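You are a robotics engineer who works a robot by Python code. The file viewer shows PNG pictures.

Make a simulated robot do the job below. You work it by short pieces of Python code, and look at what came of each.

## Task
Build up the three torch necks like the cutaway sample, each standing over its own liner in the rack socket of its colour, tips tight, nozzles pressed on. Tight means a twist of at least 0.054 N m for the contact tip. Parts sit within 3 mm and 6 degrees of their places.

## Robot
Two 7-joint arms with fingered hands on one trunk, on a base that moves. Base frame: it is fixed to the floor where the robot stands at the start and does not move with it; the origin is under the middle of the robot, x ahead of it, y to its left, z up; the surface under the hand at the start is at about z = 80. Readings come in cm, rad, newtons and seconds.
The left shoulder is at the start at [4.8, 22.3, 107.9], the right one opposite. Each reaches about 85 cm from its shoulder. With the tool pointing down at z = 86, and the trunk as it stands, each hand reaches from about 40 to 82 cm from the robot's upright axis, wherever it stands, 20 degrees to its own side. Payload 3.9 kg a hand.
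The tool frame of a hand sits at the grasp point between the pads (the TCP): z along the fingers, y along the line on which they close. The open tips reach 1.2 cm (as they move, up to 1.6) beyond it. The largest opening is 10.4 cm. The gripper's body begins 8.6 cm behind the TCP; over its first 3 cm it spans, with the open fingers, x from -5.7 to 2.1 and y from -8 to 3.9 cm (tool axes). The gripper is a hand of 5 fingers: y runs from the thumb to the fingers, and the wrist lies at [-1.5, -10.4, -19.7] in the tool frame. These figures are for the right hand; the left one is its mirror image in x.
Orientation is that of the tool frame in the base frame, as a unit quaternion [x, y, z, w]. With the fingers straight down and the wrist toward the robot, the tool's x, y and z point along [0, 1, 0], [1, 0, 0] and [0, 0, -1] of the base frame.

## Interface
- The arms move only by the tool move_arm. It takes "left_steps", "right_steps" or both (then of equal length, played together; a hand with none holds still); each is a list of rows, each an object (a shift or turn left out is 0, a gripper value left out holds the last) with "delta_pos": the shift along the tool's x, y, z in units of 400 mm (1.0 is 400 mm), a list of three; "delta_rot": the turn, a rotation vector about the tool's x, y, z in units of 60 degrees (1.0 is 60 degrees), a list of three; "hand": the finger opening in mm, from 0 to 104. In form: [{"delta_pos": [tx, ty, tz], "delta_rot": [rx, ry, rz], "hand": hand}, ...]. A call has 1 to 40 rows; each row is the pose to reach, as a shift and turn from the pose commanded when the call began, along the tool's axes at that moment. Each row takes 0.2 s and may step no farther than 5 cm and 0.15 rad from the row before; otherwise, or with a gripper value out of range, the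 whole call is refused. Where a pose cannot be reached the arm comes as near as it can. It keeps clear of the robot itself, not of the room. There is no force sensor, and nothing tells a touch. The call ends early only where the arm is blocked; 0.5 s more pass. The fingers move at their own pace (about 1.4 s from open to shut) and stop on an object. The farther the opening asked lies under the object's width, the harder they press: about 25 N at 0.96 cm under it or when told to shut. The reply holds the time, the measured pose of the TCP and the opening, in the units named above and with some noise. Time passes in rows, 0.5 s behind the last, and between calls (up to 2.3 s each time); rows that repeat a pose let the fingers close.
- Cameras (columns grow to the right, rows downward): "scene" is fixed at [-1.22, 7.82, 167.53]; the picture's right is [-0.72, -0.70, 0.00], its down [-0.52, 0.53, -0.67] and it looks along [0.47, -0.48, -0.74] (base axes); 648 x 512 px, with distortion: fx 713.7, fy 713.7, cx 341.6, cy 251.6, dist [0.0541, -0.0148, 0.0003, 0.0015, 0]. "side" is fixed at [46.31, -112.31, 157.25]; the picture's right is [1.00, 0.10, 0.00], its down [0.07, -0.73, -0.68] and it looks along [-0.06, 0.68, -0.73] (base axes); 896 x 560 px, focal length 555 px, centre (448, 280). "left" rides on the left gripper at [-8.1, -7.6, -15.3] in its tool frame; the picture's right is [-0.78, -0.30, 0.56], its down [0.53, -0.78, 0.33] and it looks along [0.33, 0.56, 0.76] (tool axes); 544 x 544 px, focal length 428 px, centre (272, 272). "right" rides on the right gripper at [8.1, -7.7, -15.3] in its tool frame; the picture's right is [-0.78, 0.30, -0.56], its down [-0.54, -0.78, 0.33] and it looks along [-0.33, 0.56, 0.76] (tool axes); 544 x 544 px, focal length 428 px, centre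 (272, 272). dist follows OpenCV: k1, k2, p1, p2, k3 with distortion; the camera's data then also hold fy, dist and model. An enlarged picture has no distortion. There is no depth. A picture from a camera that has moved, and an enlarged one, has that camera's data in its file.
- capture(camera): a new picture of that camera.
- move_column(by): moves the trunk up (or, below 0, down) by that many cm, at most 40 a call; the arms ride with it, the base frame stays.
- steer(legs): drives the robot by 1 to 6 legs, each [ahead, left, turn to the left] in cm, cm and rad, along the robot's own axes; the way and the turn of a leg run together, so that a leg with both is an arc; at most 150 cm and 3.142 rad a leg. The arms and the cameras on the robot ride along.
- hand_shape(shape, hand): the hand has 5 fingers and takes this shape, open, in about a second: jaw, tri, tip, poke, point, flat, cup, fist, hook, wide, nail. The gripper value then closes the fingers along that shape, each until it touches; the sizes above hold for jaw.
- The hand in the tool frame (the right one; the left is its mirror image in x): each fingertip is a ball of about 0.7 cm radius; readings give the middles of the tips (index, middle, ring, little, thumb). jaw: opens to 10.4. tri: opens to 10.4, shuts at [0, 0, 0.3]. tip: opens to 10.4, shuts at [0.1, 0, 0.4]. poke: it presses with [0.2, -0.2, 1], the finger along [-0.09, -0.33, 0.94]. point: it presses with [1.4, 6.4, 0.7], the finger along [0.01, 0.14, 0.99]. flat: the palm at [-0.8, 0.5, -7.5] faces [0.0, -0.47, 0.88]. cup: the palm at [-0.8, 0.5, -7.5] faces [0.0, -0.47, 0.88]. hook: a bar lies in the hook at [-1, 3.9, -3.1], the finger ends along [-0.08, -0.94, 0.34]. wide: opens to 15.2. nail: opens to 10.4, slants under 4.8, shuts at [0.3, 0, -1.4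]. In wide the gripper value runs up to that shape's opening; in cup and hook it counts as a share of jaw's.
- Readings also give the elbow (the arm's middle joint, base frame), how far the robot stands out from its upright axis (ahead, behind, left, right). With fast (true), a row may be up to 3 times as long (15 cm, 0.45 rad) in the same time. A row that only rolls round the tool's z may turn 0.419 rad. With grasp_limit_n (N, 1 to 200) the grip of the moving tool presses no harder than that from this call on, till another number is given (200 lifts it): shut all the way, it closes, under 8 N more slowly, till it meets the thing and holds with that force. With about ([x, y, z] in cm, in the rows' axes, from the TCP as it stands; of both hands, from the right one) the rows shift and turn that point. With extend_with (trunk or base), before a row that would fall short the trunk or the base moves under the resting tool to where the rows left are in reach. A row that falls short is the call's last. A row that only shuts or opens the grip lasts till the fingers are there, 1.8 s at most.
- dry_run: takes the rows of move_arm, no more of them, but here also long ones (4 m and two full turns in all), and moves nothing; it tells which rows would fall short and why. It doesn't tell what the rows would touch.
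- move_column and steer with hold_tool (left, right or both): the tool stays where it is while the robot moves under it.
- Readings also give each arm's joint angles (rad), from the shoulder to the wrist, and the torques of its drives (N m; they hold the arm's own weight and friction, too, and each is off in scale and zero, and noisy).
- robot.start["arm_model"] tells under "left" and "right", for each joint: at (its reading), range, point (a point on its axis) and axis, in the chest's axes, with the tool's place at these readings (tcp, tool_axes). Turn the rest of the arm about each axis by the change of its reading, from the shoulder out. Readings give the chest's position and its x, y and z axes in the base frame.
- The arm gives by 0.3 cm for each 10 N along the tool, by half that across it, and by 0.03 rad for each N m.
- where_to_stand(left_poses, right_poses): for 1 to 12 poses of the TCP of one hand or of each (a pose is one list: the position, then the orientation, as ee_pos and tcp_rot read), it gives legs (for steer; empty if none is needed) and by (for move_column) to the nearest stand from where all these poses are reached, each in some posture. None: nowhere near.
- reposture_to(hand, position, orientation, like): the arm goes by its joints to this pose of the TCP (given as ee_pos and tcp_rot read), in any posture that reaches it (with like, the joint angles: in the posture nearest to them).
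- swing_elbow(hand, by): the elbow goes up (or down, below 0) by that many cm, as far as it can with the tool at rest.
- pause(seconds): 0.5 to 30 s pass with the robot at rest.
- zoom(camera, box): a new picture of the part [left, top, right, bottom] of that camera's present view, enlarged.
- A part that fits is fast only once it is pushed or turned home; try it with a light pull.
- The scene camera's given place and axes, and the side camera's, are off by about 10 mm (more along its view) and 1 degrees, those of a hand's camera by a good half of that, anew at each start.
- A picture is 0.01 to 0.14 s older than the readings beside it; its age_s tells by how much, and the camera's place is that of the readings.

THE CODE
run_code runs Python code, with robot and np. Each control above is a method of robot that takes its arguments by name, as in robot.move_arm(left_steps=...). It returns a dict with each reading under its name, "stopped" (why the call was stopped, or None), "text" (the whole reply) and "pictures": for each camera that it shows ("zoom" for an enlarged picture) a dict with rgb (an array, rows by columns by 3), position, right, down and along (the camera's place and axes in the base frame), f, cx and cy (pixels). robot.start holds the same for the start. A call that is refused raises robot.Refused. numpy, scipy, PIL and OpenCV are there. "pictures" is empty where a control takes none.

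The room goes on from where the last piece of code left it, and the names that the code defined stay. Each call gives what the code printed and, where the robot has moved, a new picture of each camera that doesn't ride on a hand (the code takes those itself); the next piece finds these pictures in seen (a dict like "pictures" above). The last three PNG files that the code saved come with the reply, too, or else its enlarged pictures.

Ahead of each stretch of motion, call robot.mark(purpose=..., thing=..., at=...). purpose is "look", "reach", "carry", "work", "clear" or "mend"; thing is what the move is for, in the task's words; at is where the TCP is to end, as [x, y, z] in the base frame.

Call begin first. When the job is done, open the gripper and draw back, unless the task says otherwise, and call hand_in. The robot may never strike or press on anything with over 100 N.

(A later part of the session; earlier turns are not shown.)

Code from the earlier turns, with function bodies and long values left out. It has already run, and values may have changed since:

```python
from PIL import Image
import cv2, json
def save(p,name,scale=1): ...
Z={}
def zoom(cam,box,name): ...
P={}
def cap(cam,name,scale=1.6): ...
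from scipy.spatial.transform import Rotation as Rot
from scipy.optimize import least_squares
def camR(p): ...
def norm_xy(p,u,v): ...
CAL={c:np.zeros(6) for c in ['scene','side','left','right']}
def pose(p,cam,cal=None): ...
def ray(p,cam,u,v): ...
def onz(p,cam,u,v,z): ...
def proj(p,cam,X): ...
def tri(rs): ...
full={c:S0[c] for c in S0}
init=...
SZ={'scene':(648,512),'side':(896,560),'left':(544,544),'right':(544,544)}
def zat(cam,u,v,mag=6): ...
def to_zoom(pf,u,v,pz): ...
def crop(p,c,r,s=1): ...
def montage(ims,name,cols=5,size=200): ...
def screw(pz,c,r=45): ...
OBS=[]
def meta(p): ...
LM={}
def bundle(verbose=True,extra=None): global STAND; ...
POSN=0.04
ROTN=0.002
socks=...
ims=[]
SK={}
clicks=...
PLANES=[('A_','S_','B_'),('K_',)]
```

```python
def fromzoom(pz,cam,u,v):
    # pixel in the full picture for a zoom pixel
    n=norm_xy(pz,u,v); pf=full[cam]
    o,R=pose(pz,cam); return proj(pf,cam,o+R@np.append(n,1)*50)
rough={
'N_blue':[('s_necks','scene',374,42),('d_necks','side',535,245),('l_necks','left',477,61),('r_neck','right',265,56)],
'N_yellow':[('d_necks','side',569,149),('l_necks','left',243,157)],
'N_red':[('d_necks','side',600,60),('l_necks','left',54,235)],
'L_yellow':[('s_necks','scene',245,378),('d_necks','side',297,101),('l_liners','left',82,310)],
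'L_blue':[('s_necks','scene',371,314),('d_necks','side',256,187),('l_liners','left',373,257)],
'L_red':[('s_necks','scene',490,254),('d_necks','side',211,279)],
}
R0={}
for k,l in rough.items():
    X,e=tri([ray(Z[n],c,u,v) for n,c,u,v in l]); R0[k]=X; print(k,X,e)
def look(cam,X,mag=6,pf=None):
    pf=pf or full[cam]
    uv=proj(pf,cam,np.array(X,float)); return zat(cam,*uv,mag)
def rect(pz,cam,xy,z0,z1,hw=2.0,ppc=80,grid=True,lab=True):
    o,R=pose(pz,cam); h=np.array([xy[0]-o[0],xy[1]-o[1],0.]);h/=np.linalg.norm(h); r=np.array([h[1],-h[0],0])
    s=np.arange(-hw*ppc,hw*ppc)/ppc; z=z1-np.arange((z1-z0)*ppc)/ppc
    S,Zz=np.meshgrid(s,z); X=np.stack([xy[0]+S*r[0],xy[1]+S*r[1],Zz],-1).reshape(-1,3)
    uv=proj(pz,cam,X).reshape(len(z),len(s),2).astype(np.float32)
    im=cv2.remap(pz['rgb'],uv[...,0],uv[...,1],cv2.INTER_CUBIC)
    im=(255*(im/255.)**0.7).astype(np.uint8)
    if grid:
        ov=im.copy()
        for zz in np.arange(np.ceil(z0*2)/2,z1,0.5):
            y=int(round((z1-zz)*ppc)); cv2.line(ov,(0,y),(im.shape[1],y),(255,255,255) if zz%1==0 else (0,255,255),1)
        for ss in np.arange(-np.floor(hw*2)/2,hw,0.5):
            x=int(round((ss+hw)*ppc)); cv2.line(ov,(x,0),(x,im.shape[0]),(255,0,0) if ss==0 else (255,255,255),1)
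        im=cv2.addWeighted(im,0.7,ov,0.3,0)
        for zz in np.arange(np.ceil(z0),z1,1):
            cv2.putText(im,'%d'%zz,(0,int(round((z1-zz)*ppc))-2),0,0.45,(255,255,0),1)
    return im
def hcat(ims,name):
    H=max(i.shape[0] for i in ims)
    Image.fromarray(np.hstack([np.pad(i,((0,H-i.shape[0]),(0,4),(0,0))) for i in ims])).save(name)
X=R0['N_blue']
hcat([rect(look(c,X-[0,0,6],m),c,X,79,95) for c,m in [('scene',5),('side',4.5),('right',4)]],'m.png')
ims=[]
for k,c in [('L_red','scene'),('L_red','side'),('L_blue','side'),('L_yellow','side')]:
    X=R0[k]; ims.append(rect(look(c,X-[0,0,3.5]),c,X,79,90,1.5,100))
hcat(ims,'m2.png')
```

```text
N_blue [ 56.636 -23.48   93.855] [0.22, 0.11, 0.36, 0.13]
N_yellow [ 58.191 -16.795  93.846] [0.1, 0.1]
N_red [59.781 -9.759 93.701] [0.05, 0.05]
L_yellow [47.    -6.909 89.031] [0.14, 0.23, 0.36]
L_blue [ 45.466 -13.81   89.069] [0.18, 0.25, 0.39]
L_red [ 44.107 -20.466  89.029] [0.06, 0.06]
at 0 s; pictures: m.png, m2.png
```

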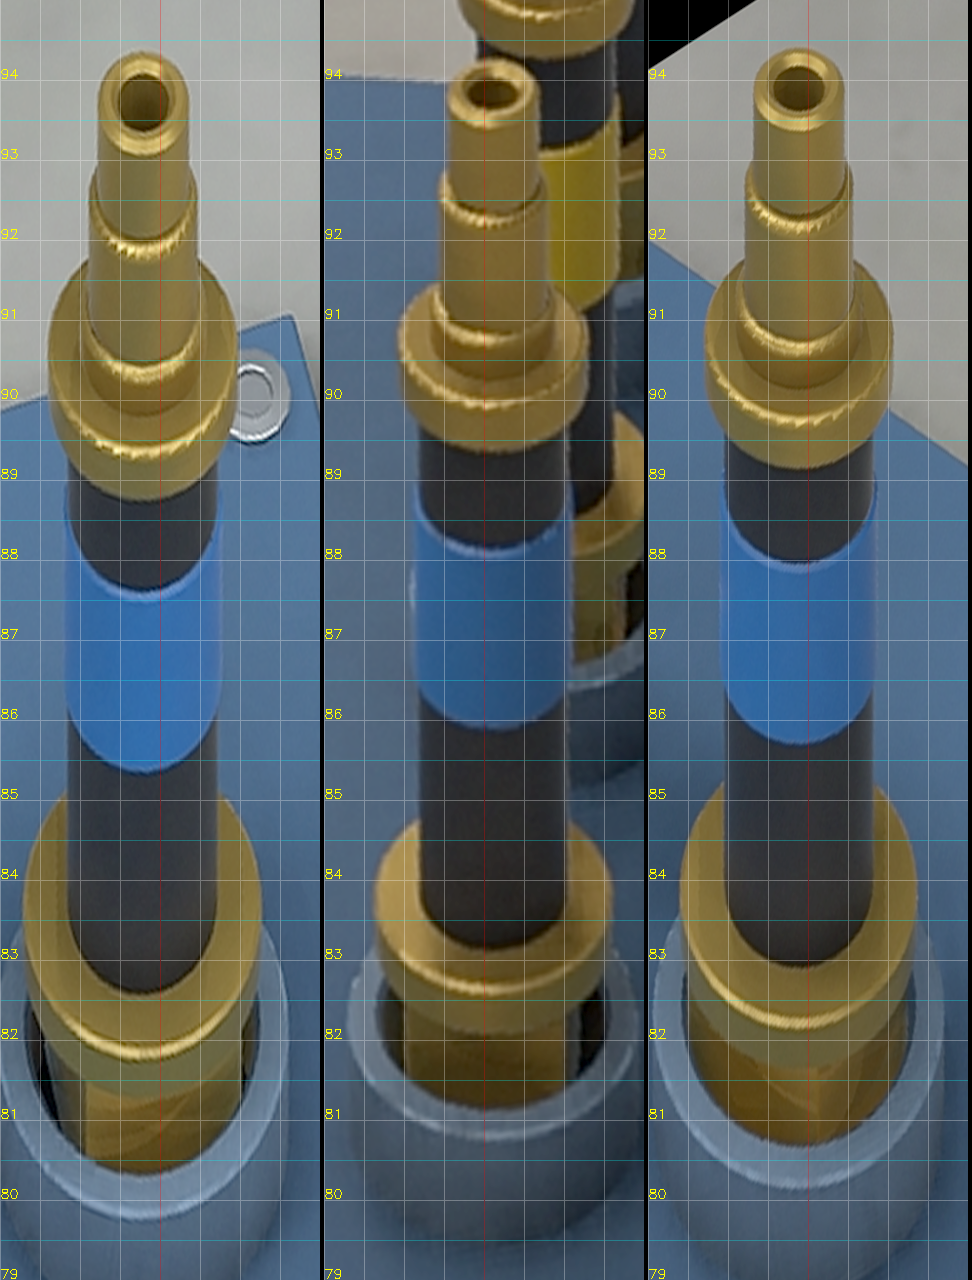

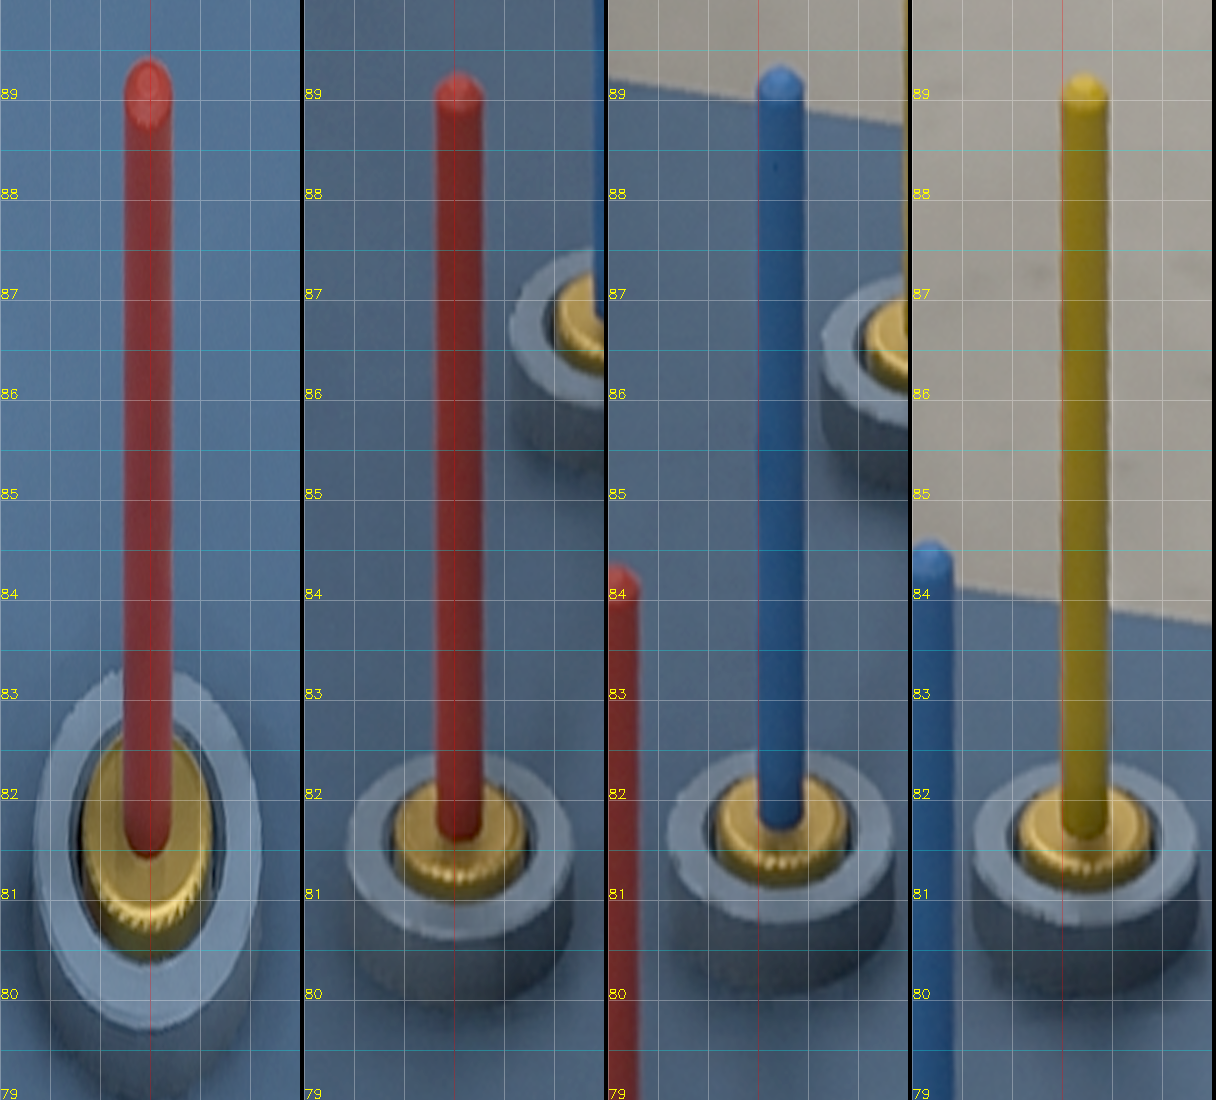

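```python
rough2={
'samp':[('s_sample','scene',339,101),('d_sample','side',439,94)],
'R1':[('s_strip','scene',72,398),('d_strip','side',526,50)],
'R2':[('s_strip','scene',288,281),('d_strip','side',449,203)],
'R3':[('s_strip','scene',468,199),('d_strip','side',368,366)],
'I1':[('s_strip','scene',376,221),('d_strip','side',420,280)],
'I2':[('s_strip','scene',531,150),('d_strip','side',340,415)],
'I3':[('s_strip','scene',573,97),('d_strip','side',338,488)],
'D1':[('s_tips','scene',365,392),('d_tips','side',285,66)],
'D2':[('s_tips','scene',261,307),('d_tips','side',430,104)],
'D3':[('s_tips','scene',559,295),('d_tips','side',154,317)],
'T1':[('s_tips','scene',172,223),('d_tips','side',549,69)],
'T2':[('s_tips','scene',307,156),('d_tips','side',475,252)],
'T3':[('s_tips','scene',437,91),('d_tips','side',392,457)],
'Z1':[('s_tips','scene',99,96),('d_tips','side',694,96)],
'Z2':[('s_tips','scene',403,184),('d_tips','side',339,179)],
'Z3':[('s_tips','scene',497,142),('d_tips','side',270,307)],
}
for k,l in rough2.items():
    X,e=tri([ray(Z[n],c,u,v) for n,c,u,v in l]); R0[k]=X; print(k,X,e)
X=R0['samp']
hcat([rect(look(c,X-[0,0,6],m),c,X,82,99.5,ppc=75) for c,m in [('scene',5),('side',5),('right',4)]],'m.png')
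ims=[]
for k in ['R2','R3','I1','D2']:
    X=R0[k]; ims.append(np.vstack([rect(look(c,X),c,X,79,84,1.6,100) for c in ['side','scene']]))
hcat(ims,'m2.png')
ims=[]
for k,c in [('T1','side'),('T1','scene'),('Z1','side'),('Z1','scene')]:
    X=R0[k]; ims.append(rect(look(c,X-[0,0,2]),c,X,79,88,1.6,100))
hcat(ims,'m3.png')
```

```text
samp [ 49.495 -59.914  97.385] [0.03, 0.03]
R1 [ 37.662 -31.249  81.98 ] [0.0, 0.0]
R2 [ 35.275 -41.698  82.013] [0.0, 0.0]
R3 [ 32.935 -50.872  81.295] [0.02, 0.02]
I1 [ 34.617 -46.579  82.189] [0.01, 0.01]
I2 [ 32.323 -54.305  82.186] [0.03, 0.03]
I3 [ 32.838 -58.003  82.204] [0.02, 0.02]
D1 [ 29.376 -70.904  81.963] [0.02, 0.02]
D2 [ 34.67  -71.835  81.952] [0.01, 0.01]
D3 [ 26.967 -80.363  81.957] [0.01, 0.01]
T1 [ 38.798 -71.222  84.018] [0.01, 0.01]
T2 [ 37.275 -78.005  83.977] [0.0, 0.0]
T3 [ 35.752 -84.792  83.977] [0.01, 0.01]
Z1 [ 43.893 -72.92   86.181] [0.01, 0.01]
Z2 [ 32.832 -77.029  86.151] [0.0, 0.0]
Z3 [ 31.542 -81.47   86.198] [0.01, 0.01]
at 0 s; pictures: m.png, m2.png, m3.png
```

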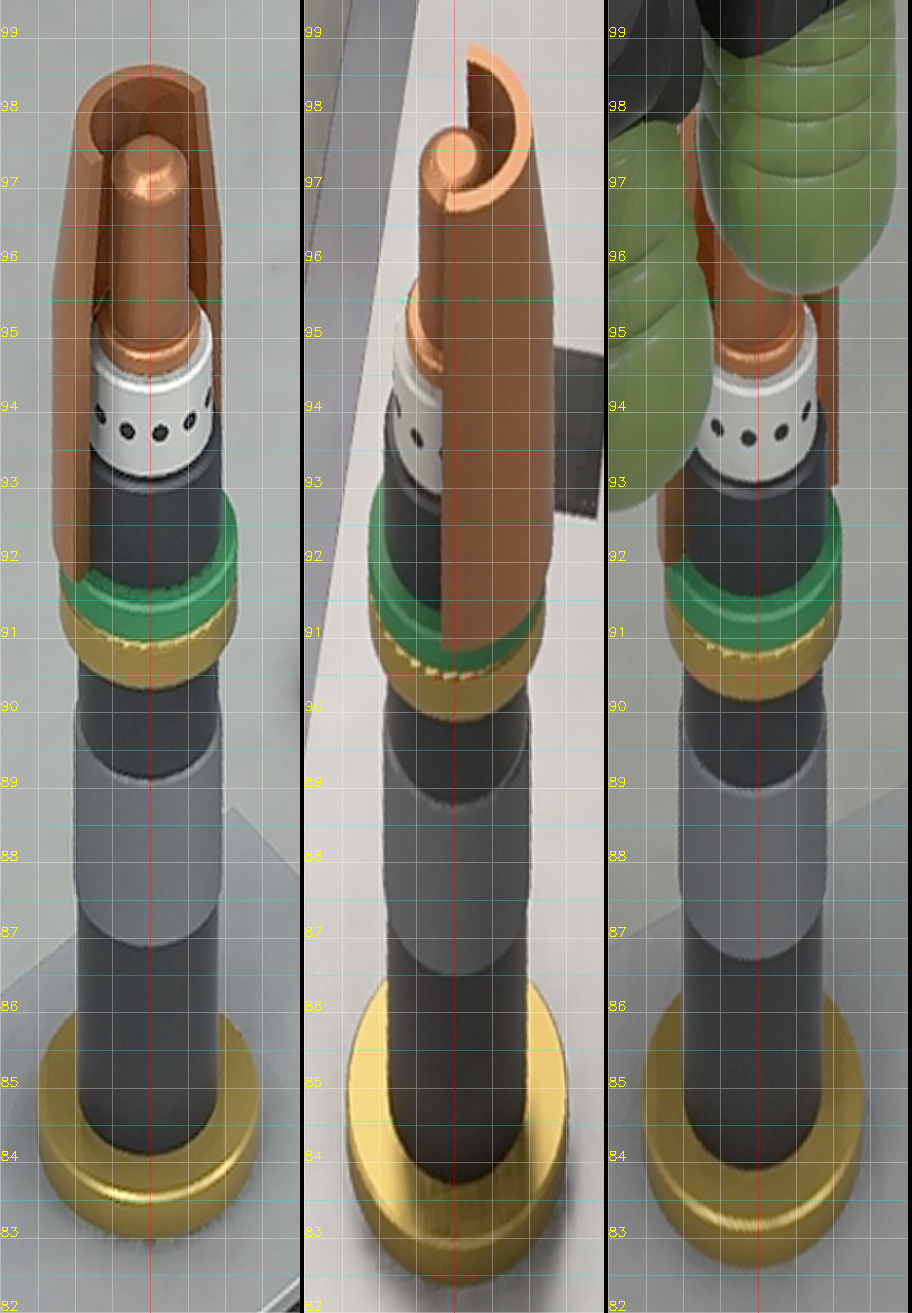

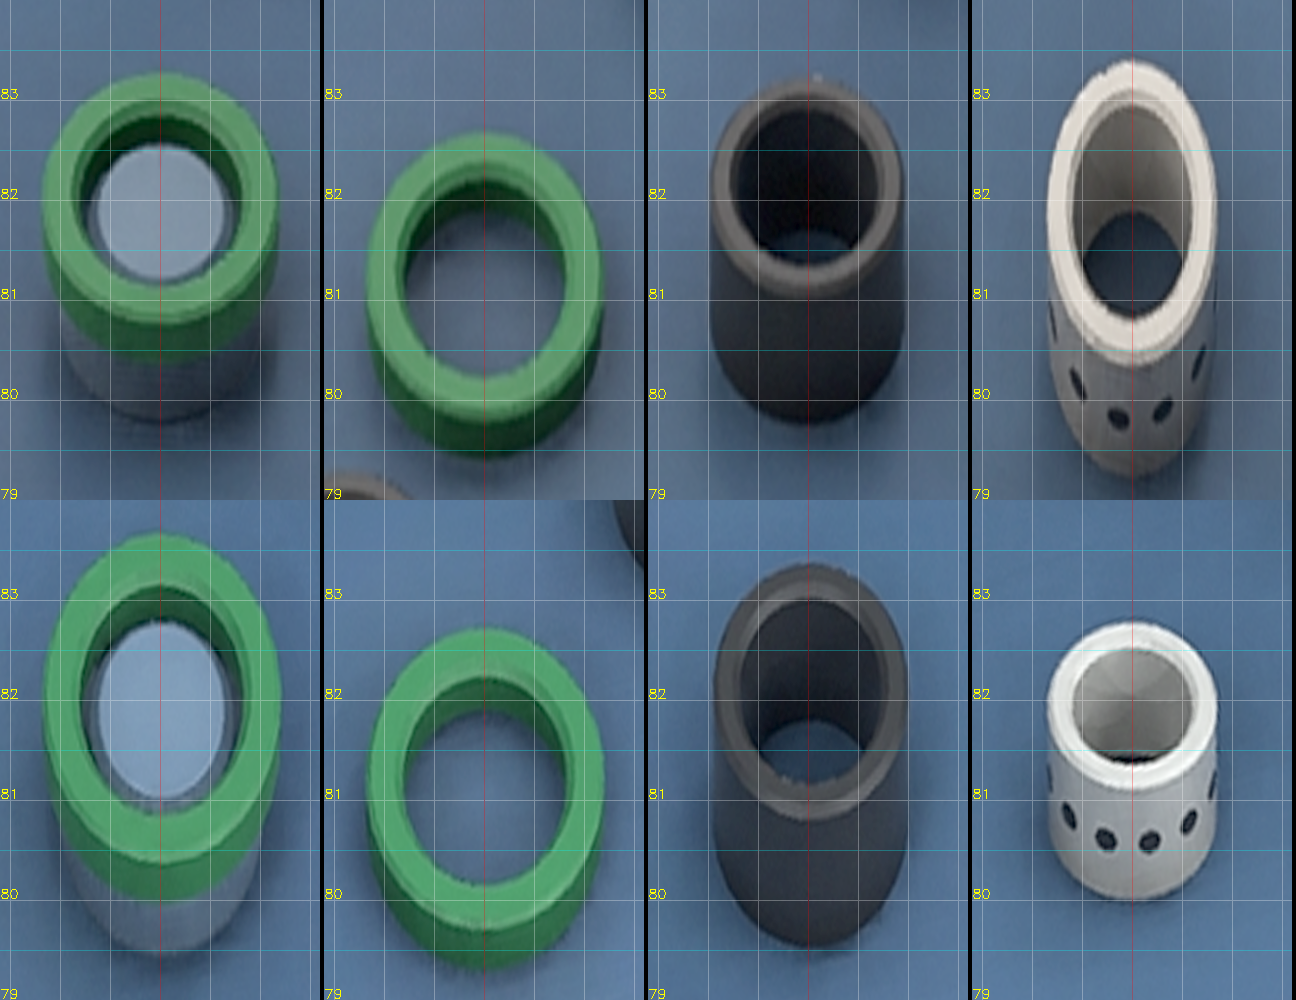

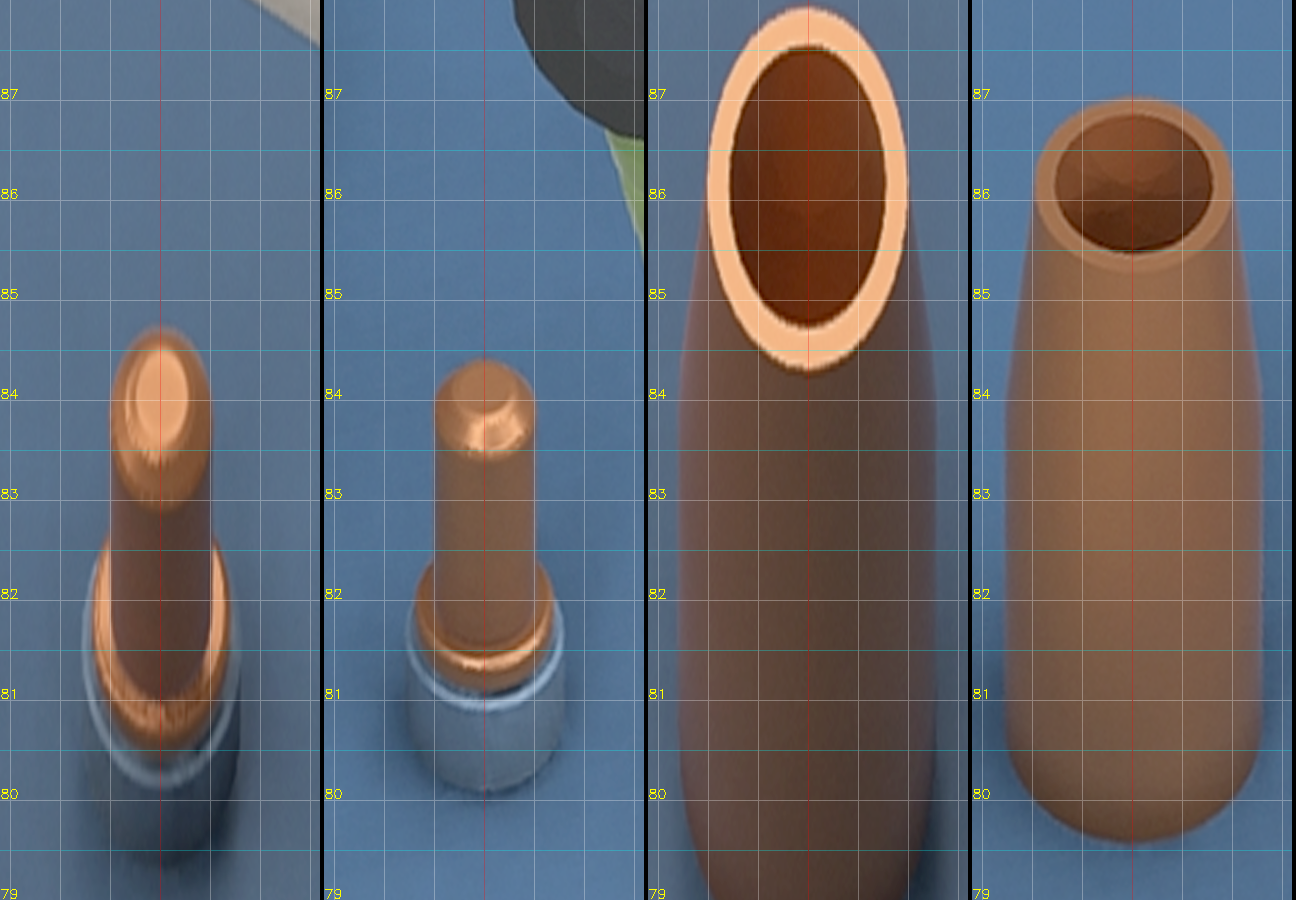

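```python
ST=dict(robot.start)
def tcp(r=None,h='right'):
    r=r or ST
    return np.array(r[h+'_ee_pos'],float),Rot.from_quat(r[h+'_tcp_rot']).as_matrix()
def tips(r=None,h='right'):
    r=r or ST; p,R=tcp(r,h); return p+np.array(r[h+'_fingertips'])@R.T
def drawballs(pz,cam,Xs,rad=0.7,im=None):
    im=pz['rgb'].copy() if im is None else im
    o,R=pose(pz,cam)
    for X in Xs:
        d=(X-o)/np.linalg.norm(X-o); a=np.cross(d,[0.1,0.2,1]);a/=np.linalg.norm(a);b=np.cross(d,a)
        t=np.linspace(0,2*np.pi,40)[:,None]
        uv=proj(pz,cam,X+rad*(np.cos(t)*a+np.sin(t)*b))
        cv2.polylines(im,[np.round(uv*16).astype(np.int32)],True,(255,0,0),1,cv2.LINE_AA,4)
    return im
ims=[];FT={}
for h,c,i in [('right','scene',0),('right','scene',4),('right','side',0),('right','side',4),('right','right',0),('right','right',4),('left','scene',4),('left','side',0),('left','side',4),('left','left',0),('left','left',4)]:
    T=tips(h=h); pz=look(c,T[i],6 if c in('scene','side') else 3); FT[h,c,i]=pz
    ims.append(crop({'rgb':drawballs(pz,c,T)},proj(pz,c,T[i]),100 if c in('scene','side') else 130))
montage(ims,'m.png',4,320)
print(ST['right_ee_pos'],ST['right_tcp_rot'],ST['right_fingertips'])
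print(ST['text'])
```

```text
[29.95, -46.57, 112.24] [0.707, 0.707, 0.0, -0.002] [[0.61, 5.84, 0.35], [-1.13, 5.88, 0.39], [-2.84, 5.94, 0.05], [-4.26, 5.69, -1.86], [0.03, -5.84, 0.14]]
time_s: 0.0
left_ee_pos: [49.44, -9.67, 105.86]
left_tcp_rot: [0.707, 0.707, 0.0, -0.001]
left_width: 10.37
left_shape: jaw
left_fingertips: [[-0.58, 5.81, 0.31], [1.11, 5.89, 0.44], [2.81, 6.01, 0.06], [4.35, 5.79, -1.88], [-0.04, -5.87, 0.15]]
left_joint angles: [1.728, -0.084, -1.014, 1.496, 0.827, -2.011, 1.223]
left_joint torques: [10.46, -1.18, 7.8, -0.69, -0.68, 0.14, -0.15]
left_elbow: [37.23, 18.09, 109.83]
right_ee_pos: [29.95, -46.57, 112.24]
right_tcp_rot: [0.707, 0.707, 0.0, -0.002]
right_width: 10.34
right_shape: jaw
right_fingertips: [[0.61, 5.84, 0.35], [-1.13, 5.88, 0.39], [-2.84, 5.94, 0.05], [-4.26, 5.69, -1.86], [0.03, -5.84, 0.14]]
right_joint angles: [1.042, 2.18, -0.401, 1.974, 2.094, -1.288, 0.12]
right_joint torques: [0.14, 7.51, 5.23, -2.48, -0.2, 0.78, -0.08]
right_elbow: [-8.54, -49.77, 120.3]
trunk travel left (down, up): [-20.0, 19.1]
robot x, y, heading: [0.21, 0.32, 0.003]
stands out: [57.0, 41.5, 28.0, 56.8]
chest position: [0.78, -0.22, 108.26]
chest axes: [[0.9913, 0.0003, -0.1317], [0.0, 1.0, 0.0025], [0.1317, -0.0025, 0.9913]]
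at 0 s; pictures: m.png
```

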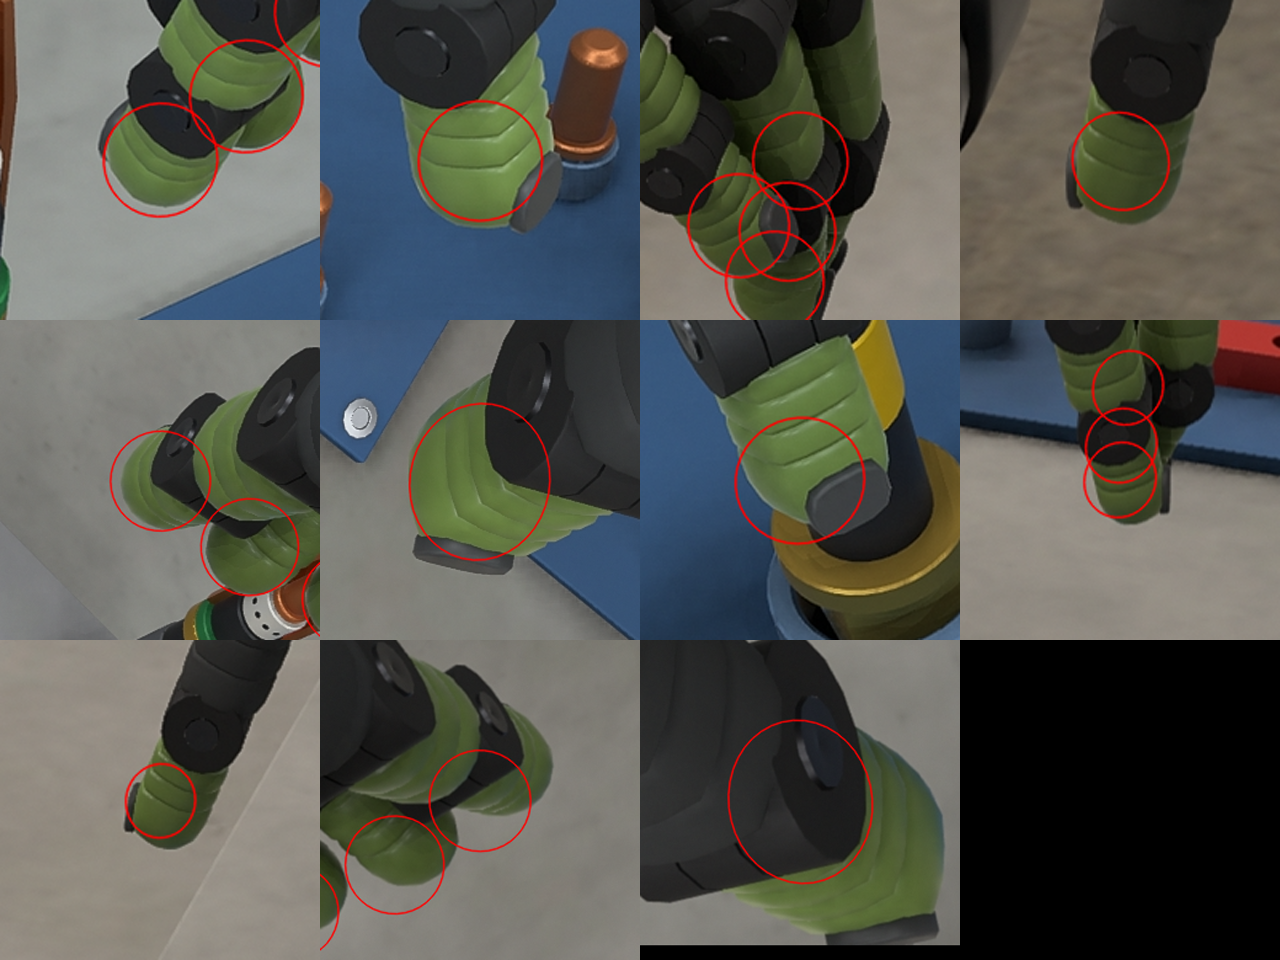

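```python
PRI={}
for (h,c,i),(dx,dy) in {('right','scene',0):(2,-8),('right','scene',4):(-5,4),('right','side',4):(5,10),('right','right',0):(8,2),('right','right',4):(7,-2),('left','scene',4):(12,-10),('left','side',0):(6,10),('left','side',4):(11,11),('left','left',0):(26,-32)}.items():
    pz=FT[h,c,i]; X=tips(h=h)[i]; s=1.6 if c in('scene','side') else 320/260
    uv=np.round(proj(pz,c,X))+np.array([dx,dy])/s
    n='F_%s_%d'%(h,i); PRI[n]=X; LM[n]=X.copy()
    OBS.append([n,c,meta(pz),norm_xy(pz,*uv),0.3])
for k,l in rough.items():
    for n,c,u,v in l: OBS.append(['P_'+k,c,meta(Z[n]),norm_xy(Z[n],u,v),0.3])
def ex(d):
    out=[(d[n]-X)/0.08 for n,X in PRI.items()]
    return np.concatenate(out)
bundle(extra=ex)

def Ryaw(deg,tilt=0):
    R0_=np.array([[0,1,0],[1,0,0],[0,0,-1.]]).T
    return Rot.from_euler('z',deg,degrees=True).as_matrix()@Rot.from_euler('y',-tilt,degrees=True).as_matrix()@R0_
def quat(R): return Rot.from_matrix(R).as_quat().tolist()
CMD={'right':(np.array(ST['right_ee_pos'],float),Ryaw(0)),'left':(np.array(ST['left_ee_pos'],float),Ryaw(0))}
def row(h,p,R,w=None):
    p0,R0_=CMD[h]
    d={'delta_pos':(R0_.T@(np.array(p,float)-p0)/40).tolist(),'delta_rot':(Rot.from_matrix(R0_.T@R).as_rotvec()/np.radians(60)).tolist()}
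    if w is not None: d['hand']=float(w)
    return d
def dry(h,poses):
    r=robot.dry_run(**{h+'_steps':[row(h,p,R) for p,R in poses]}); return r['text']
for yaw in [15,0,-20]:
    pts=[(44,-20.5,96),(44,-20.5,88),(47,-7,88),(47,-7,100),(60,-10,100),(60,-10,91),(60,-10,106),(51,-52,106),(51,-52,89),(37.7,-31,100),(37.7,-31,82),(32.8,-58,82),(32.8,-58,100),(27,-80,90),(27,-80,82),(35.7,-85,83),(44,-73,84)]
    print(yaw,dry('right',[(p,Ryaw(yaw)) for p in pts]))
```

```text
scene [ 0.152  0.021 -1.534] [ 0.615 -0.85  -0.501] sd [0.173 0.146 0.214] [0.088 0.11  0.098]
side [-0.25  -0.063  0.341] [ 0.174 -0.41  -0.543] sd [0.258 0.125 0.243] [0.046 0.132 0.103]
left [-0.246  0.056  1.005] [ 0.174  0.541 -0.135] sd [0.131 0.123 0.131] [0.201 0.234 0.234]
right [-0.215 -0.209 -0.493] [-0.597 -0.211 -0.513] sd [0.089 0.092 0.09 ] [0.161 0.146 0.151]
A_fl [67.405 -7.314 80.845] [0.109 0.138 0.109]
A_fr [ 62.809 -27.982  80.848] [0.093 0.098 0.108]
A_nl [41.892 -1.706 80.844] [0.086 0.108 0.109]
B_fl [ 53.326 -70.624  80.845] [0.13  0.128 0.11 ]
B_nl [ 27.816 -64.985  80.847] [0.103 0.119 0.108]
B_nr [ 23.231 -85.618  80.842] [0.143 0.171 0.11 ]
F_left_0 [ 55.234 -10.312 105.563] [0.067 0.077 0.065]
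F_left_4 [ 43.579  -9.68  105.681] [0.063 0.072 0.062]
F_right_0 [ 35.821 -45.963 111.909] [0.066 0.065 0.07 ]
F_right_4 [ 24.084 -46.534 112.096] [0.066 0.067 0.06 ]
K_blue_fl [ 55.98  -35.517  84.392] [0.081 0.079 0.1  ]
K_blue_fr [ 55.531 -37.604  84.391] [0.082 0.079 0.1  ]
K_blue_nl [ 53.927 -35.081  84.387] [0.077 0.077 0.1  ]
K_blue_nr [ 53.476 -37.139  84.387] [0.078 0.077 0.1  ]
K_red_fl [ 54.256 -43.321  84.389] [0.086 0.081 0.1  ]
K_red_fr [ 53.799 -45.392  84.393] [0.088 0.082 0.1  ]
K_red_nl [ 52.19  -42.867  84.392] [0.082 0.079 0.1  ]
K_red_nr [ 51.739 -44.915  84.387] [0.084 0.08  0.1  ]
K_yellow_fl [ 52.525 -51.103  84.387] [0.094 0.089 0.1  ]
K_yellow_fr [ 52.069 -53.17   84.391] [0.097 0.092 0.1  ]
K_yellow_nl [ 50.451 -50.646  84.389] [0.092 0.088 0.101]
K_yellow_nr [ 49.998 -52.693  84.387] [0.095 0.092 0.101]
P_L_blue [ 45.513 -13.385  89.031] [0.081 0.094 0.113]
P_L_red [ 43.975 -20.199  89.054] [0.081 0.094 0.114]
P_L_yellow [47.02  -6.554 89.025] [0.087 0.107 0.115]
P_N_blue [ 56.647 -22.98   93.767] [0.086 0.087 0.097]
P_N_red [59.681 -9.299 93.71 ] [0.103 0.125 0.121]
P_N_yellow [ 58.179 -16.125  93.727] [0.095 0.107 0.115]
S_fl [ 41.103 -29.133  80.853] [0.062 0.069 0.108]
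S_fr [ 34.133 -60.46   80.846] [0.095 0.105 0.108]
S_nl [ 35.077 -27.786  80.846] [0.065 0.081 0.109]
S_nr [ 28.098 -59.13   80.848] [0.093 0.105 0.108]
rms 0.013227252486166548 [('F_right_4', 'scene', 0, 0.052), ('F_left_4', 'scene', 0, 0.042), ('F_left_0', 'side', 0, 0.042), ('F_left_0', 'left', 0, 0.062), ('P_L_red', 'scene', 0, 0.047), ('P_L_red', 'side', 0, 0.046)]
15 right hand would fall short: row 3, 4, 5, 6, 7, 8, 15, 16, 17 (row 3: the arm would meet the other arm; short by 1.0 cm and 0.0 rad; another posture of the arm reaches the last pose; with extend_with the robot looks for a place from which the rows are in reach)
right fingertips at the last pose, as now bent (base frame): [[49.4, -70.8, 83.7], [50.0, -72.4, 83.6], [50.4, -74.1, 84.0], [50.6, -75.6, 85.9], [38.3, -74.4, 83.8]]
0 right hand would fall short: row 4, 5, 6, 7, 8, 9, 16, 17 (row 4: the arm would meet the other arm; short by 3.2 cm and 0.0 rad; another posture of the arm reaches the last pose; with extend_with the robot looks for a place from which the rows are in reach)
right fingertips at the last pose, as now bent (base frame): [[49.8, -72.3, 83.7], [49.9, -74.0, 83.6], [49.9, -75.7, 84.0], [49.7, -77.2, 85.9], [38.1, -72.9, 83.8]]
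-20 right hand would fall short: row 4, 5, 6, 7, 8, 9, 10, 16 (row 4: the arm would meet the other arm; short by 5.0 cm and 0.0 rad; another posture of the arm reaches the last pose; with extend_with the robot looks for a place from which the rows are in reach)
right fingertips at the last pose, as now bent (base frame): [[49.7, -74.3, 83.7], [49.2, -75.9, 83.6], [48.6, -77.5, 84.0], [47.9, -78.9, 85.9], [38.5, -70.9, 83.8]]
at 0 s; pictures: scene, side
```

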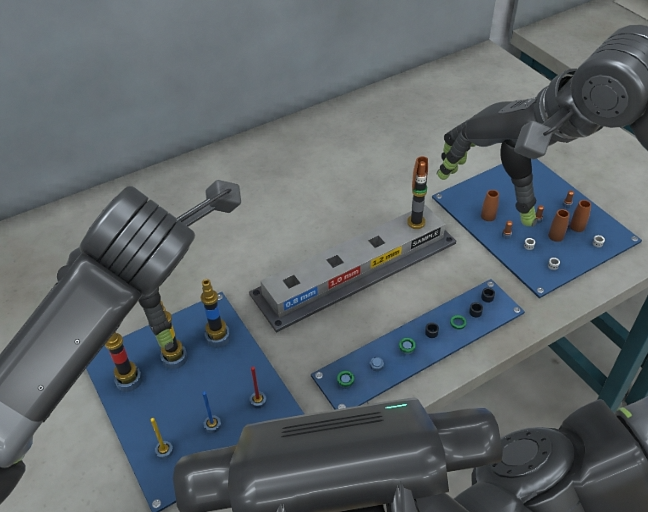

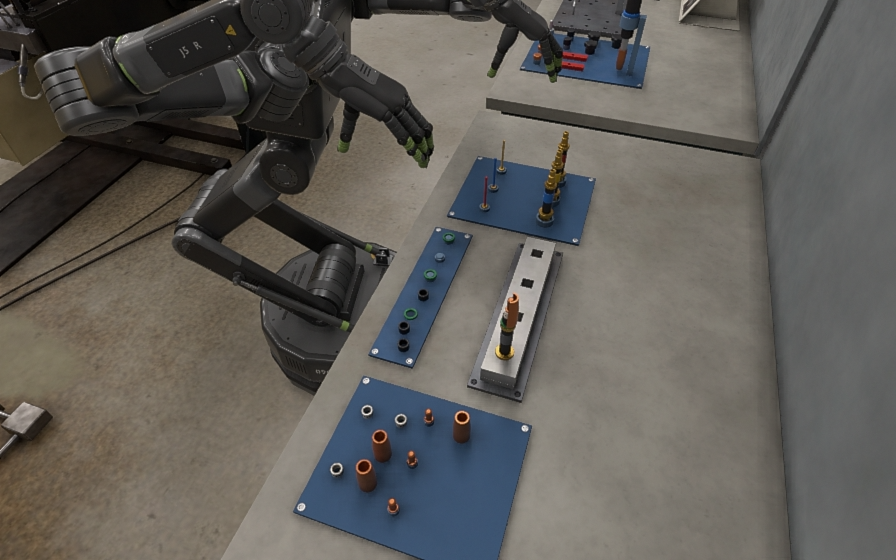

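```python
AM=robot.start['arm_model']
def chest(r=None):
    r=r or ST
    R=np.array(r['chest axes'],float).T; u,s,vt=np.linalg.svd(R)
    return np.array(r['chest position'],float),u@vt
def rod(a,t):
    K=np.array([[0,-a[2],a[1]],[a[2],0,-a[0]],[-a[1],a[0],0]]); return np.eye(3)+np.sin(t)*K+(1-np.cos(t))*K@K
def fk(h,q,ch=None,jac=False):
    m=AM[h]; R=np.eye(3);t=np.zeros(3); ax=[];pt=[]
    for i in range(7):
        a=np.array(m['axis'][i]);a=a/np.linalg.norm(a);p=np.array(m['point'][i])
        ax.append(R@a);pt.append(R@p+t)
        Ri=rod(a,q[i]-m['at'][i]); t=t+R@(p-Ri@p); R=R@Ri
    cp,cR=ch or chest()
    P_=cR@(R@np.array(m['tcp'])+t)+cp; Rt=cR@R@np.array(m['tool_axes']).T
    if jac:
        ax=np.array(ax)@cR.T; pt=np.array(pt)@cR.T+cp
        return P_,Rt,np.vstack([np.cross(ax,P_-pt).T,ax.T]),pt
    return P_,Rt
print(fk('right',ST['right_joint angles']),tcp())
def ik(h,p,R,q0,ch=None,it=120):
    rg=np.array(AM[h]['range']); q=np.array(q0,float); mid=rg.mean(1);half=(rg[:,1]-rg[:,0])/2
    for k in range(it):
        P_,Rt,J,pt=fk(h,q,ch,True)
        e=np.concatenate([(np.array(p)-P_)/30,Rot.from_matrix(R@Rt.T).as_rotvec()]); J=J.copy();J[:3]/=30
        Ji=J.T@np.linalg.inv(J@J.T+1e-3*np.eye(6))
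        g=-((q-mid)/half)**7*0.3*(k<it-25)
        dq=Ji@e+(np.eye(7)-Ji@J)@g
        dq*=min(1,0.3/np.abs(dq).max()); q=np.clip(q+dq,rg[:,0],rg[:,1])
    return q,np.linalg.norm(e[:3])*30+np.linalg.norm(e[3:])*30,np.minimum(q-rg[:,0],rg[:,1]-q).min()
places={'Lred':(44,-20.2,88),'Lyel':(47,-6.5,88),'Nred':(59.7,-9.3,91),'NredUp':(59.7,-9.3,99),'Kb':(54.7,-36.3,90),'KbUp':(54.7,-36.3,103),'Ky':(51.3,-52,90),'KyUp':(51.3,-52,104),'R1':(37.7,-31,82),'I3':(32.8,-58,82),'D3':(27,-80,82),'T3':(35.7,-84.7,83.5),'Z1':(44,-72.8,84)}
cp,cR=chest()
for dz in [0]:
  for k,p in places.items():
    out=[]
    for yaw in [-90,-70,-50,-30,-15,0,15,30,50,70,90]:
        q,e,mg=ik('right',p,Ryaw(yaw),ST['right_joint angles'],(cp+[0,0,dz],cR),60)
        out.append('%5.2f'%mg if e<0.2 else ' x%3.0f'%e)
    print(dz,'%7s'%k,' '.join(out))
```

```text
(array([ 29.883, -46.286, 112.284]), array([[-0.001,  1.   , -0.   ],
       [ 1.   ,  0.001, -0.003],
       [-0.003, -0.   , -1.   ]])) (array([ 29.95, -46.57, 112.24]), array([[ 0.   ,  1.   , -0.003],
       [ 1.   ,  0.   ,  0.003],
       [ 0.003, -0.003, -1.   ]]))
0    Lred  x  3  x  1  0.03  0.13  0.20  0.19  0.22  0.28  0.40  0.54  0.59
0    Lyel  x 28  x 25  x 21  x 15  x  9  x  3  x  1  0.02  0.06  0.06  0.64
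0    Nred  x 36  x 30  x 24  x 17  x 11  x  6  x  3  x  2  x  1  x  4  x 12
0  NredUp  x 35  x 30  x 24  x 17  x 11  x  6  x  3  x  2  x  2  x  4  x 12
0      Kb  0.06  0.15  0.24  0.32  0.38  0.41  0.45  0.68  0.61  0.48  0.34
0    KbUp  0.03  0.13  0.24  0.32  0.38  0.42  0.46  0.48  0.41  0.27  0.17
0      Ky  0.29  0.39  0.50  0.60  0.71  0.80  0.80  0.69  0.50  0.30  0.07
0    KyUp  0.24  0.34  0.43  0.51  0.58  0.63  0.65  0.59  0.39  0.09  x  8
0      R1  0.10  0.18  0.09  0.04  0.04  0.07  0.14  0.22  0.35  0.49  0.61
0      I3  0.50  0.44  0.44  0.50  0.57  0.59  0.63  0.69  0.58  0.54  0.35
0      D3  0.77  0.70  0.69  0.71  0.70  0.49  x  0  x  3  x  8  x 12  x 13
0      T3  0.73  0.79  0.70  0.39  x  2  x  6  x 10  x 14  x 19  x 20  x 28
0      Z1  0.48  0.74  1.04  1.03  0.96  0.76  0.41  x  3  x  9  x 10  x 15
at 0 s; pictures: none, as the robot has not moved
```

```python
def seeds(h,p,R,n=25,ch=None):
    rg=np.array(AM[h]['range']); rs=np.random.RandomState(0); out=[]
    for i in range(n):
        q,e,mg=ik(h,p,R,rg[:,0]+(rg[:,1]-rg[:,0])*rs.uniform(.1,.9,7),ch,100)
        if e<0.2 and not any(np.abs(q-o[0]).max()<0.5 for o in out): out.append((q,mg,fk(h,q,ch,True)[3][3]))
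    return sorted(out,key=lambda o:-o[1])
for k,yaw in [('Lred',15),('Nred',15),('KbUp',15),('T3',-30)]:
    print(k)
    for o in seeds('right',places[k],Ryaw(yaw),16)[:6]: print('  ',o[0],round(o[1],2),o[2])
```

```text
Lred
   [ 1.721  1.139 -1.595  2.293 -2.102  1.174 -2.137] 0.22 [ 20.218 -51.17  108.04 ]
   [-0.645  2.226  0.621  2.293  1.046 -0.757  1.296] 0.22 [ 20.5   -47.513 121.551]
   [-0.642  2.229  0.616  2.293 -2.097  0.754 -1.843] 0.22 [ 20.51  -47.454 121.648]
   [ 1.236  1.082 -1.037  2.293  0.992 -1.376  0.874] 0.22 [ 20.251 -50.371 101.111]
   [ 0.842  0.856 -0.534  2.293  0.88  -1.648  0.674] 0.22 [ 20.516 -46.324  92.061]
Nred
   [ 1.881  0.574 -1.731  1.626 -1.926  1.064 -2.219] 0.78 [ 32.881 -38.378 112.553]
   [ 1.569  0.558 -1.291  1.626  1.015 -1.319  0.788] 0.69 [ 33.318 -37.973 104.517]
KbUp
   [ 1.717  1.132 -1.111  1.606  1.462 -1.411  0.198] 0.6 [ 20.232 -51.142 108.921]
   [-0.507  2.091  0.757  1.606  1.896 -0.962  0.146] 0.47 [ 16.29  -49.985 120.971]
   [ 2.355 -0.306  1.972  1.606  1.605  1.327  1.624] 0.1 [ 30.427 -14.151 126.476]
   [ 2.341 -0.312  1.953  1.606 -1.523 -1.343 -1.517] 0.09 [ 30.634 -13.98  126.111]
   [ 1.954  1.162 -1.434  1.606 -1.582  1.301 -2.936] 0.07 [ 19.014 -51.518 111.765]
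   [-0.234  2.563  0.009  1.606 -0.326  0.564  2.731] 0.0 [ 16.387 -40.157 132.688]
T3
   [ 1.414  1.013  1.441  0.428 -0.635 -1.202 -1.002] 0.39 [ 19.782 -51.097 103.591]
   [ 0.996  1.133  0.631  0.428  0.448 -1.225 -0.737] 0.39 [ 15.499 -52.424 100.707]
   [ 0.873  1.308 -0.151  0.427 -1.856  1.076  2.543] 0.39 [ 12.096 -53.813 102.654]
   [ 1.306  1.416 -1.253  0.427 -1.175  0.927  2.533] 0.39 [ 11.331 -54.328 105.701]
   [1.662 1.024 1.867 0.427 1.91  1.088 2.048] 0.39 [ 20.044 -51.239 106.585]
   [-1.028  1.878 -0.07   0.427  0.175  0.808  2.248] 0.12 [ 14.449 -53.523 109.863]
at 0 s; pictures: none, as the robot has not moved
```

```python
pl,Rl=tcp(h='left'); ol,Rcl=pose(full['left'],'left')
Rc_t=Rl.T@Rcl; oc_t=Rl.T@(ol-pl)
tgt=np.array([53,-42,92.])
best=[]
for P_ in [(48,12,104),(52,12,104),(48,14,108),(44,14,104),(56,14,104)]:
  for yaw in range(-110,-20,10):
    for tilt in range(0,61,10):
        R=Ryaw(yaw,tilt); o=np.array(P_)+R@oc_t; q=(R@Rc_t).T@(tgt-o); uv=q[:2]/q[2]*428.5+272
        if q[2]>0 and 370<uv[0]<450 and 90<uv[1]<330:
            qq,e,mg=ik('left',P_,R,ST['left_joint angles'],None,60)
            if e<0.2: best.append((round(Rot.from_matrix(Ryaw(0).T@R).magnitude(),2),P_,yaw,tilt,uv.round(),o.round(),round(mg,2),round(np.linalg.norm(tgt-o))))
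for b in sorted(best,key=lambda b:b[0])[:14]: print(b)
```

```text
(1.16, (44, 14, 104), -60, 30, array([440.,  92.]), array([ 31.,  22., 113.]), np.float64(0.36), 71)
(1.32, (48, 12, 104), -70, 30, array([402., 122.]), array([ 36.,  22., 113.]), np.float64(0.61), 69)
(1.32, (52, 12, 104), -70, 30, array([427., 107.]), array([ 40.,  22., 113.]), np.float64(0.77), 69)
(1.32, (48, 14, 108), -70, 30, array([416., 138.]), array([ 36.,  24., 117.]), np.float64(0.67), 72)
(1.32, (44, 14, 104), -70, 30, array([379., 130.]), array([ 32.,  24., 113.]), np.float64(0.48), 72)
(1.38, (48, 12, 104), -70, 40, array([437., 175.]), array([ 36.,  23., 111.]), np.float64(0.58), 70)
(1.38, (44, 14, 104), -70, 40, array([415., 183.]), array([ 32.,  25., 111.]), np.float64(0.45), 73)
(1.48, (56, 14, 104), -80, 30, array([392., 124.]), array([ 46.,  26., 113.]), np.float64(0.61), 71)
(1.53, (48, 12, 104), -80, 40, array([382., 208.]), array([ 38.,  25., 111.]), np.float64(0.73), 71)
(1.53, (52, 12, 104), -80, 40, array([404., 195.]), array([ 42.,  25., 111.]), np.float64(0.73), 71)
(1.53, (48, 14, 108), -80, 40, array([395., 223.]), array([ 38.,  27., 115.]), np.float64(0.69), 74)
(1.53, (56, 14, 104), -80, 40, array([427., 176.]), array([ 46.,  27., 111.]), np.float64(0.65), 72)
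(1.61, (48, 12, 104), -80, 50, array([416., 259.]), array([ 38.,  26., 108.]), np.float64(0.72), 72)
(1.61, (52, 12, 104), -80, 50, array([439., 246.]), array([ 42.,  26., 108.]), np.float64(0.77), 71)
at 0 s; pictures: none, as the robot has not moved
```

```python
from scipy.spatial.transform import Slerp
LOG=[]
def upd(r):
    global ST
    ST.update({k:v for k,v in r.items() if k!='pictures'})
    LOG.append({k:v for k,v in r.items() if k!='pictures'})
    if r.get('stopped'): print('STOPPED:',r['stopped'])
    return r
def rep(h='right'):
    p,R=tcp(h=h); c,Rc=CMD[h]
    print('t',ST['time_s'],h,'pos',p,'err',p-c,'roterr(deg)',np.degrees(Rot.from_matrix(R@Rc.T).as_rotvec()),'w',ST[h+'_width'],'q',ST[h+'_joint angles'])
WID={'right':104,'left':104}
def plan(h,wps,blend=3.0,vmax=4.2,v0=1.5,vend=0.8,acc=0.9,rmax=0.135):
    # wps: (pos,R[,width]); a rounded polyline, sampled with a ramp of step lengths
    p0,R0_=CMD[h]; Ps=[p0]+[np.array(w[0],float) for w in wps]; Rs=[R0_]+[w[1] for w in wps]
    Ws=[WID[h]]
    for w in wps: Ws.append(w[2] if len(w)>2 and w[2] is not None else Ws[-1])
    n=len(wps); sl=Slerp(np.arange(n+1),Rot.from_matrix(np.array(Rs)))
    L=[np.linalg.norm(Ps[i+1]-Ps[i]) for i in range(n)]
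    def lin(t):
        i=min(int(t),n-1); return Ps[i]+(Ps[i+1]-Ps[i])*(t-i)
    ts=np.linspace(0,n,400*n+1); X=np.array([lin(t) for t in ts])
    for i in range(1,n):
        b=min(blend,L[i-1]*0.5,L[i]*0.5)
        if b<1e-3: continue
        ta,tb=i-b/L[i-1],i+b/L[i]; A,B=lin(ta),lin(tb)
        for j,t in enumerate(ts):
            if ta<t<tb:
                u=0.5*(t-ta)/(i-ta) if t<i else 0.5+0.5*(t-i)/(tb-i)
                X[j]=(1-u)**2*A+2*u*(1-u)*Ps[i]+u*u*B
    RR=sl(ts); dr=(RR[:-1].inv()*RR[1:]).magnitude()
    ds=np.maximum(np.linalg.norm(np.diff(X,axis=0),axis=1),dr*vmax/rmax)+1e-9; s=np.concatenate([[0],np.cumsum(ds)]); T=s[-1]
    N=1
    while True:
        k=np.arange(N); st=np.minimum(vmax,np.minimum(v0+acc*1.3*k,vend+acc*(N-1-k)))
        if st.sum()>=T: break
        N+=1
    ss=np.cumsum(st)*T/st.sum(); tt=np.clip(np.interp(ss,s,ts),0,n)
    out=[(np.array([np.interp(t,ts,X[:,a]) for a in range(3)]),sl([t]).as_matrix()[0],np.interp(t,np.arange(n+1),Ws)) for t in tt]
    out[-1]=(Ps[-1],Rs[-1],Ws[-1])
    return out
def send(h,seq,**kw):
    rows=[row(h,p,R,w) for p,R,w in seq]
    r=upd(robot.move_arm(**{h+'_steps':rows},**kw))
    CMD[h]=(np.array(seq[-1][0],float),seq[-1][1]); 
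    if seq[-1][2] is not None: WID[h]=seq[-1][2]
    if 'short' in r['text'] or r.get('stopped'): print(r['text'][:600])
    rep(h); return r
def go(wps,h='right',lim=None,check=True,**kw):
    seq=plan(h,wps,**kw)
    if check:
        t=robot.dry_run(**{h+'_steps':[row(h,p,R) for p,R,w in seq]})['text']
        if 'fall short' in t and 'would fall short: ' in t: print(t); raise RuntimeError('dry run')
    return send(h,seq,**({'grasp_limit_n':lim} if lim else {}))
def mark(purpose,thing,at): robot.mark(purpose=purpose,thing=thing,at=[round(float(a),1) for a in at])
mark('clear','left hand, away from the liners and torch necks',(50,14,105))
r=go([((50,14,105),Ryaw(-72,32))],h='left')
print(r['pictures'].keys())
mark('reach','red liner',(44,-20.2,93))
r=upd(robot.hand_shape(shape='tip',hand='right'))
print(r['text'])
cap('left','l1');cap('right','r1')
```

```text
t 3.3 left pos [ 50.15  14.04 105.05] err [0.15 0.04 0.05] roterr(deg) [-0.096 -0.014 -0.041] w 10.37 q [1.176, 0.838, -0.522, 1.772, 1.906, -1.182, -0.506]
dict_keys([])
time_s: 4.2
left_ee_pos: [49.99, 14.08, 104.99]
left_tcp_rot: [0.95, 0.15, 0.042, 0.271]
left_width: 10.37
left_shape: jaw
left_fingertips: [[-0.58, 5.81, 0.31], [1.11, 5.89, 0.44], [2.81, 6.01, 0.06], [4.35, 5.79, -1.88], [-0.04, -5.87, 0.15]]
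left_joint angles: [1.176, 0.84, -0.522, 1.773, 1.906, -1.182, -0.501]
left_joint torques: [8.53, 4.49, 8.14, 0.15, 0.11, 0.88, -0.12]
left_elbow: [25.6, 45.86, 98.27]
right_ee_pos: [30.04, -46.54, 112.17]
right_tcp_rot: [0.707, 0.707, 0.0, -0.002]
right_width: 10.33
right_shape: tip
right_fingertips: [[-0.05, 5.84, 0.32], [-0.82, -0.36, -4.27], [-2.48, -0.74, -5.07], [-3.58, -0.96, -5.65], [0.03, -5.84, 0.14]]
right_joint angles: [1.045, 2.178, -0.408, 1.972, 2.094, -1.288, 0.117]
right_joint torques: [0.42, 7.59, 5.11, -2.13, -0.17, 0.76, -0.13]
right_elbow: [-8.25, -49.55, 120.32]
trunk travel left (down, up): [-20.0, 19.1]
robot x, y, heading: [0.21, 0.32, 0.003]
stands out: [56.2, 41.5, 54.0, 56.6]
chest position: [0.81, -0.03, 108.33]
chest axes: [[0.9914, 0.0001, -0.1309], [0.0, 1.0, 0.0007], [0.1309, -0.0007, 0.9914]]
at 4 s; pictures: scene, side, l1.png, r1.png
```

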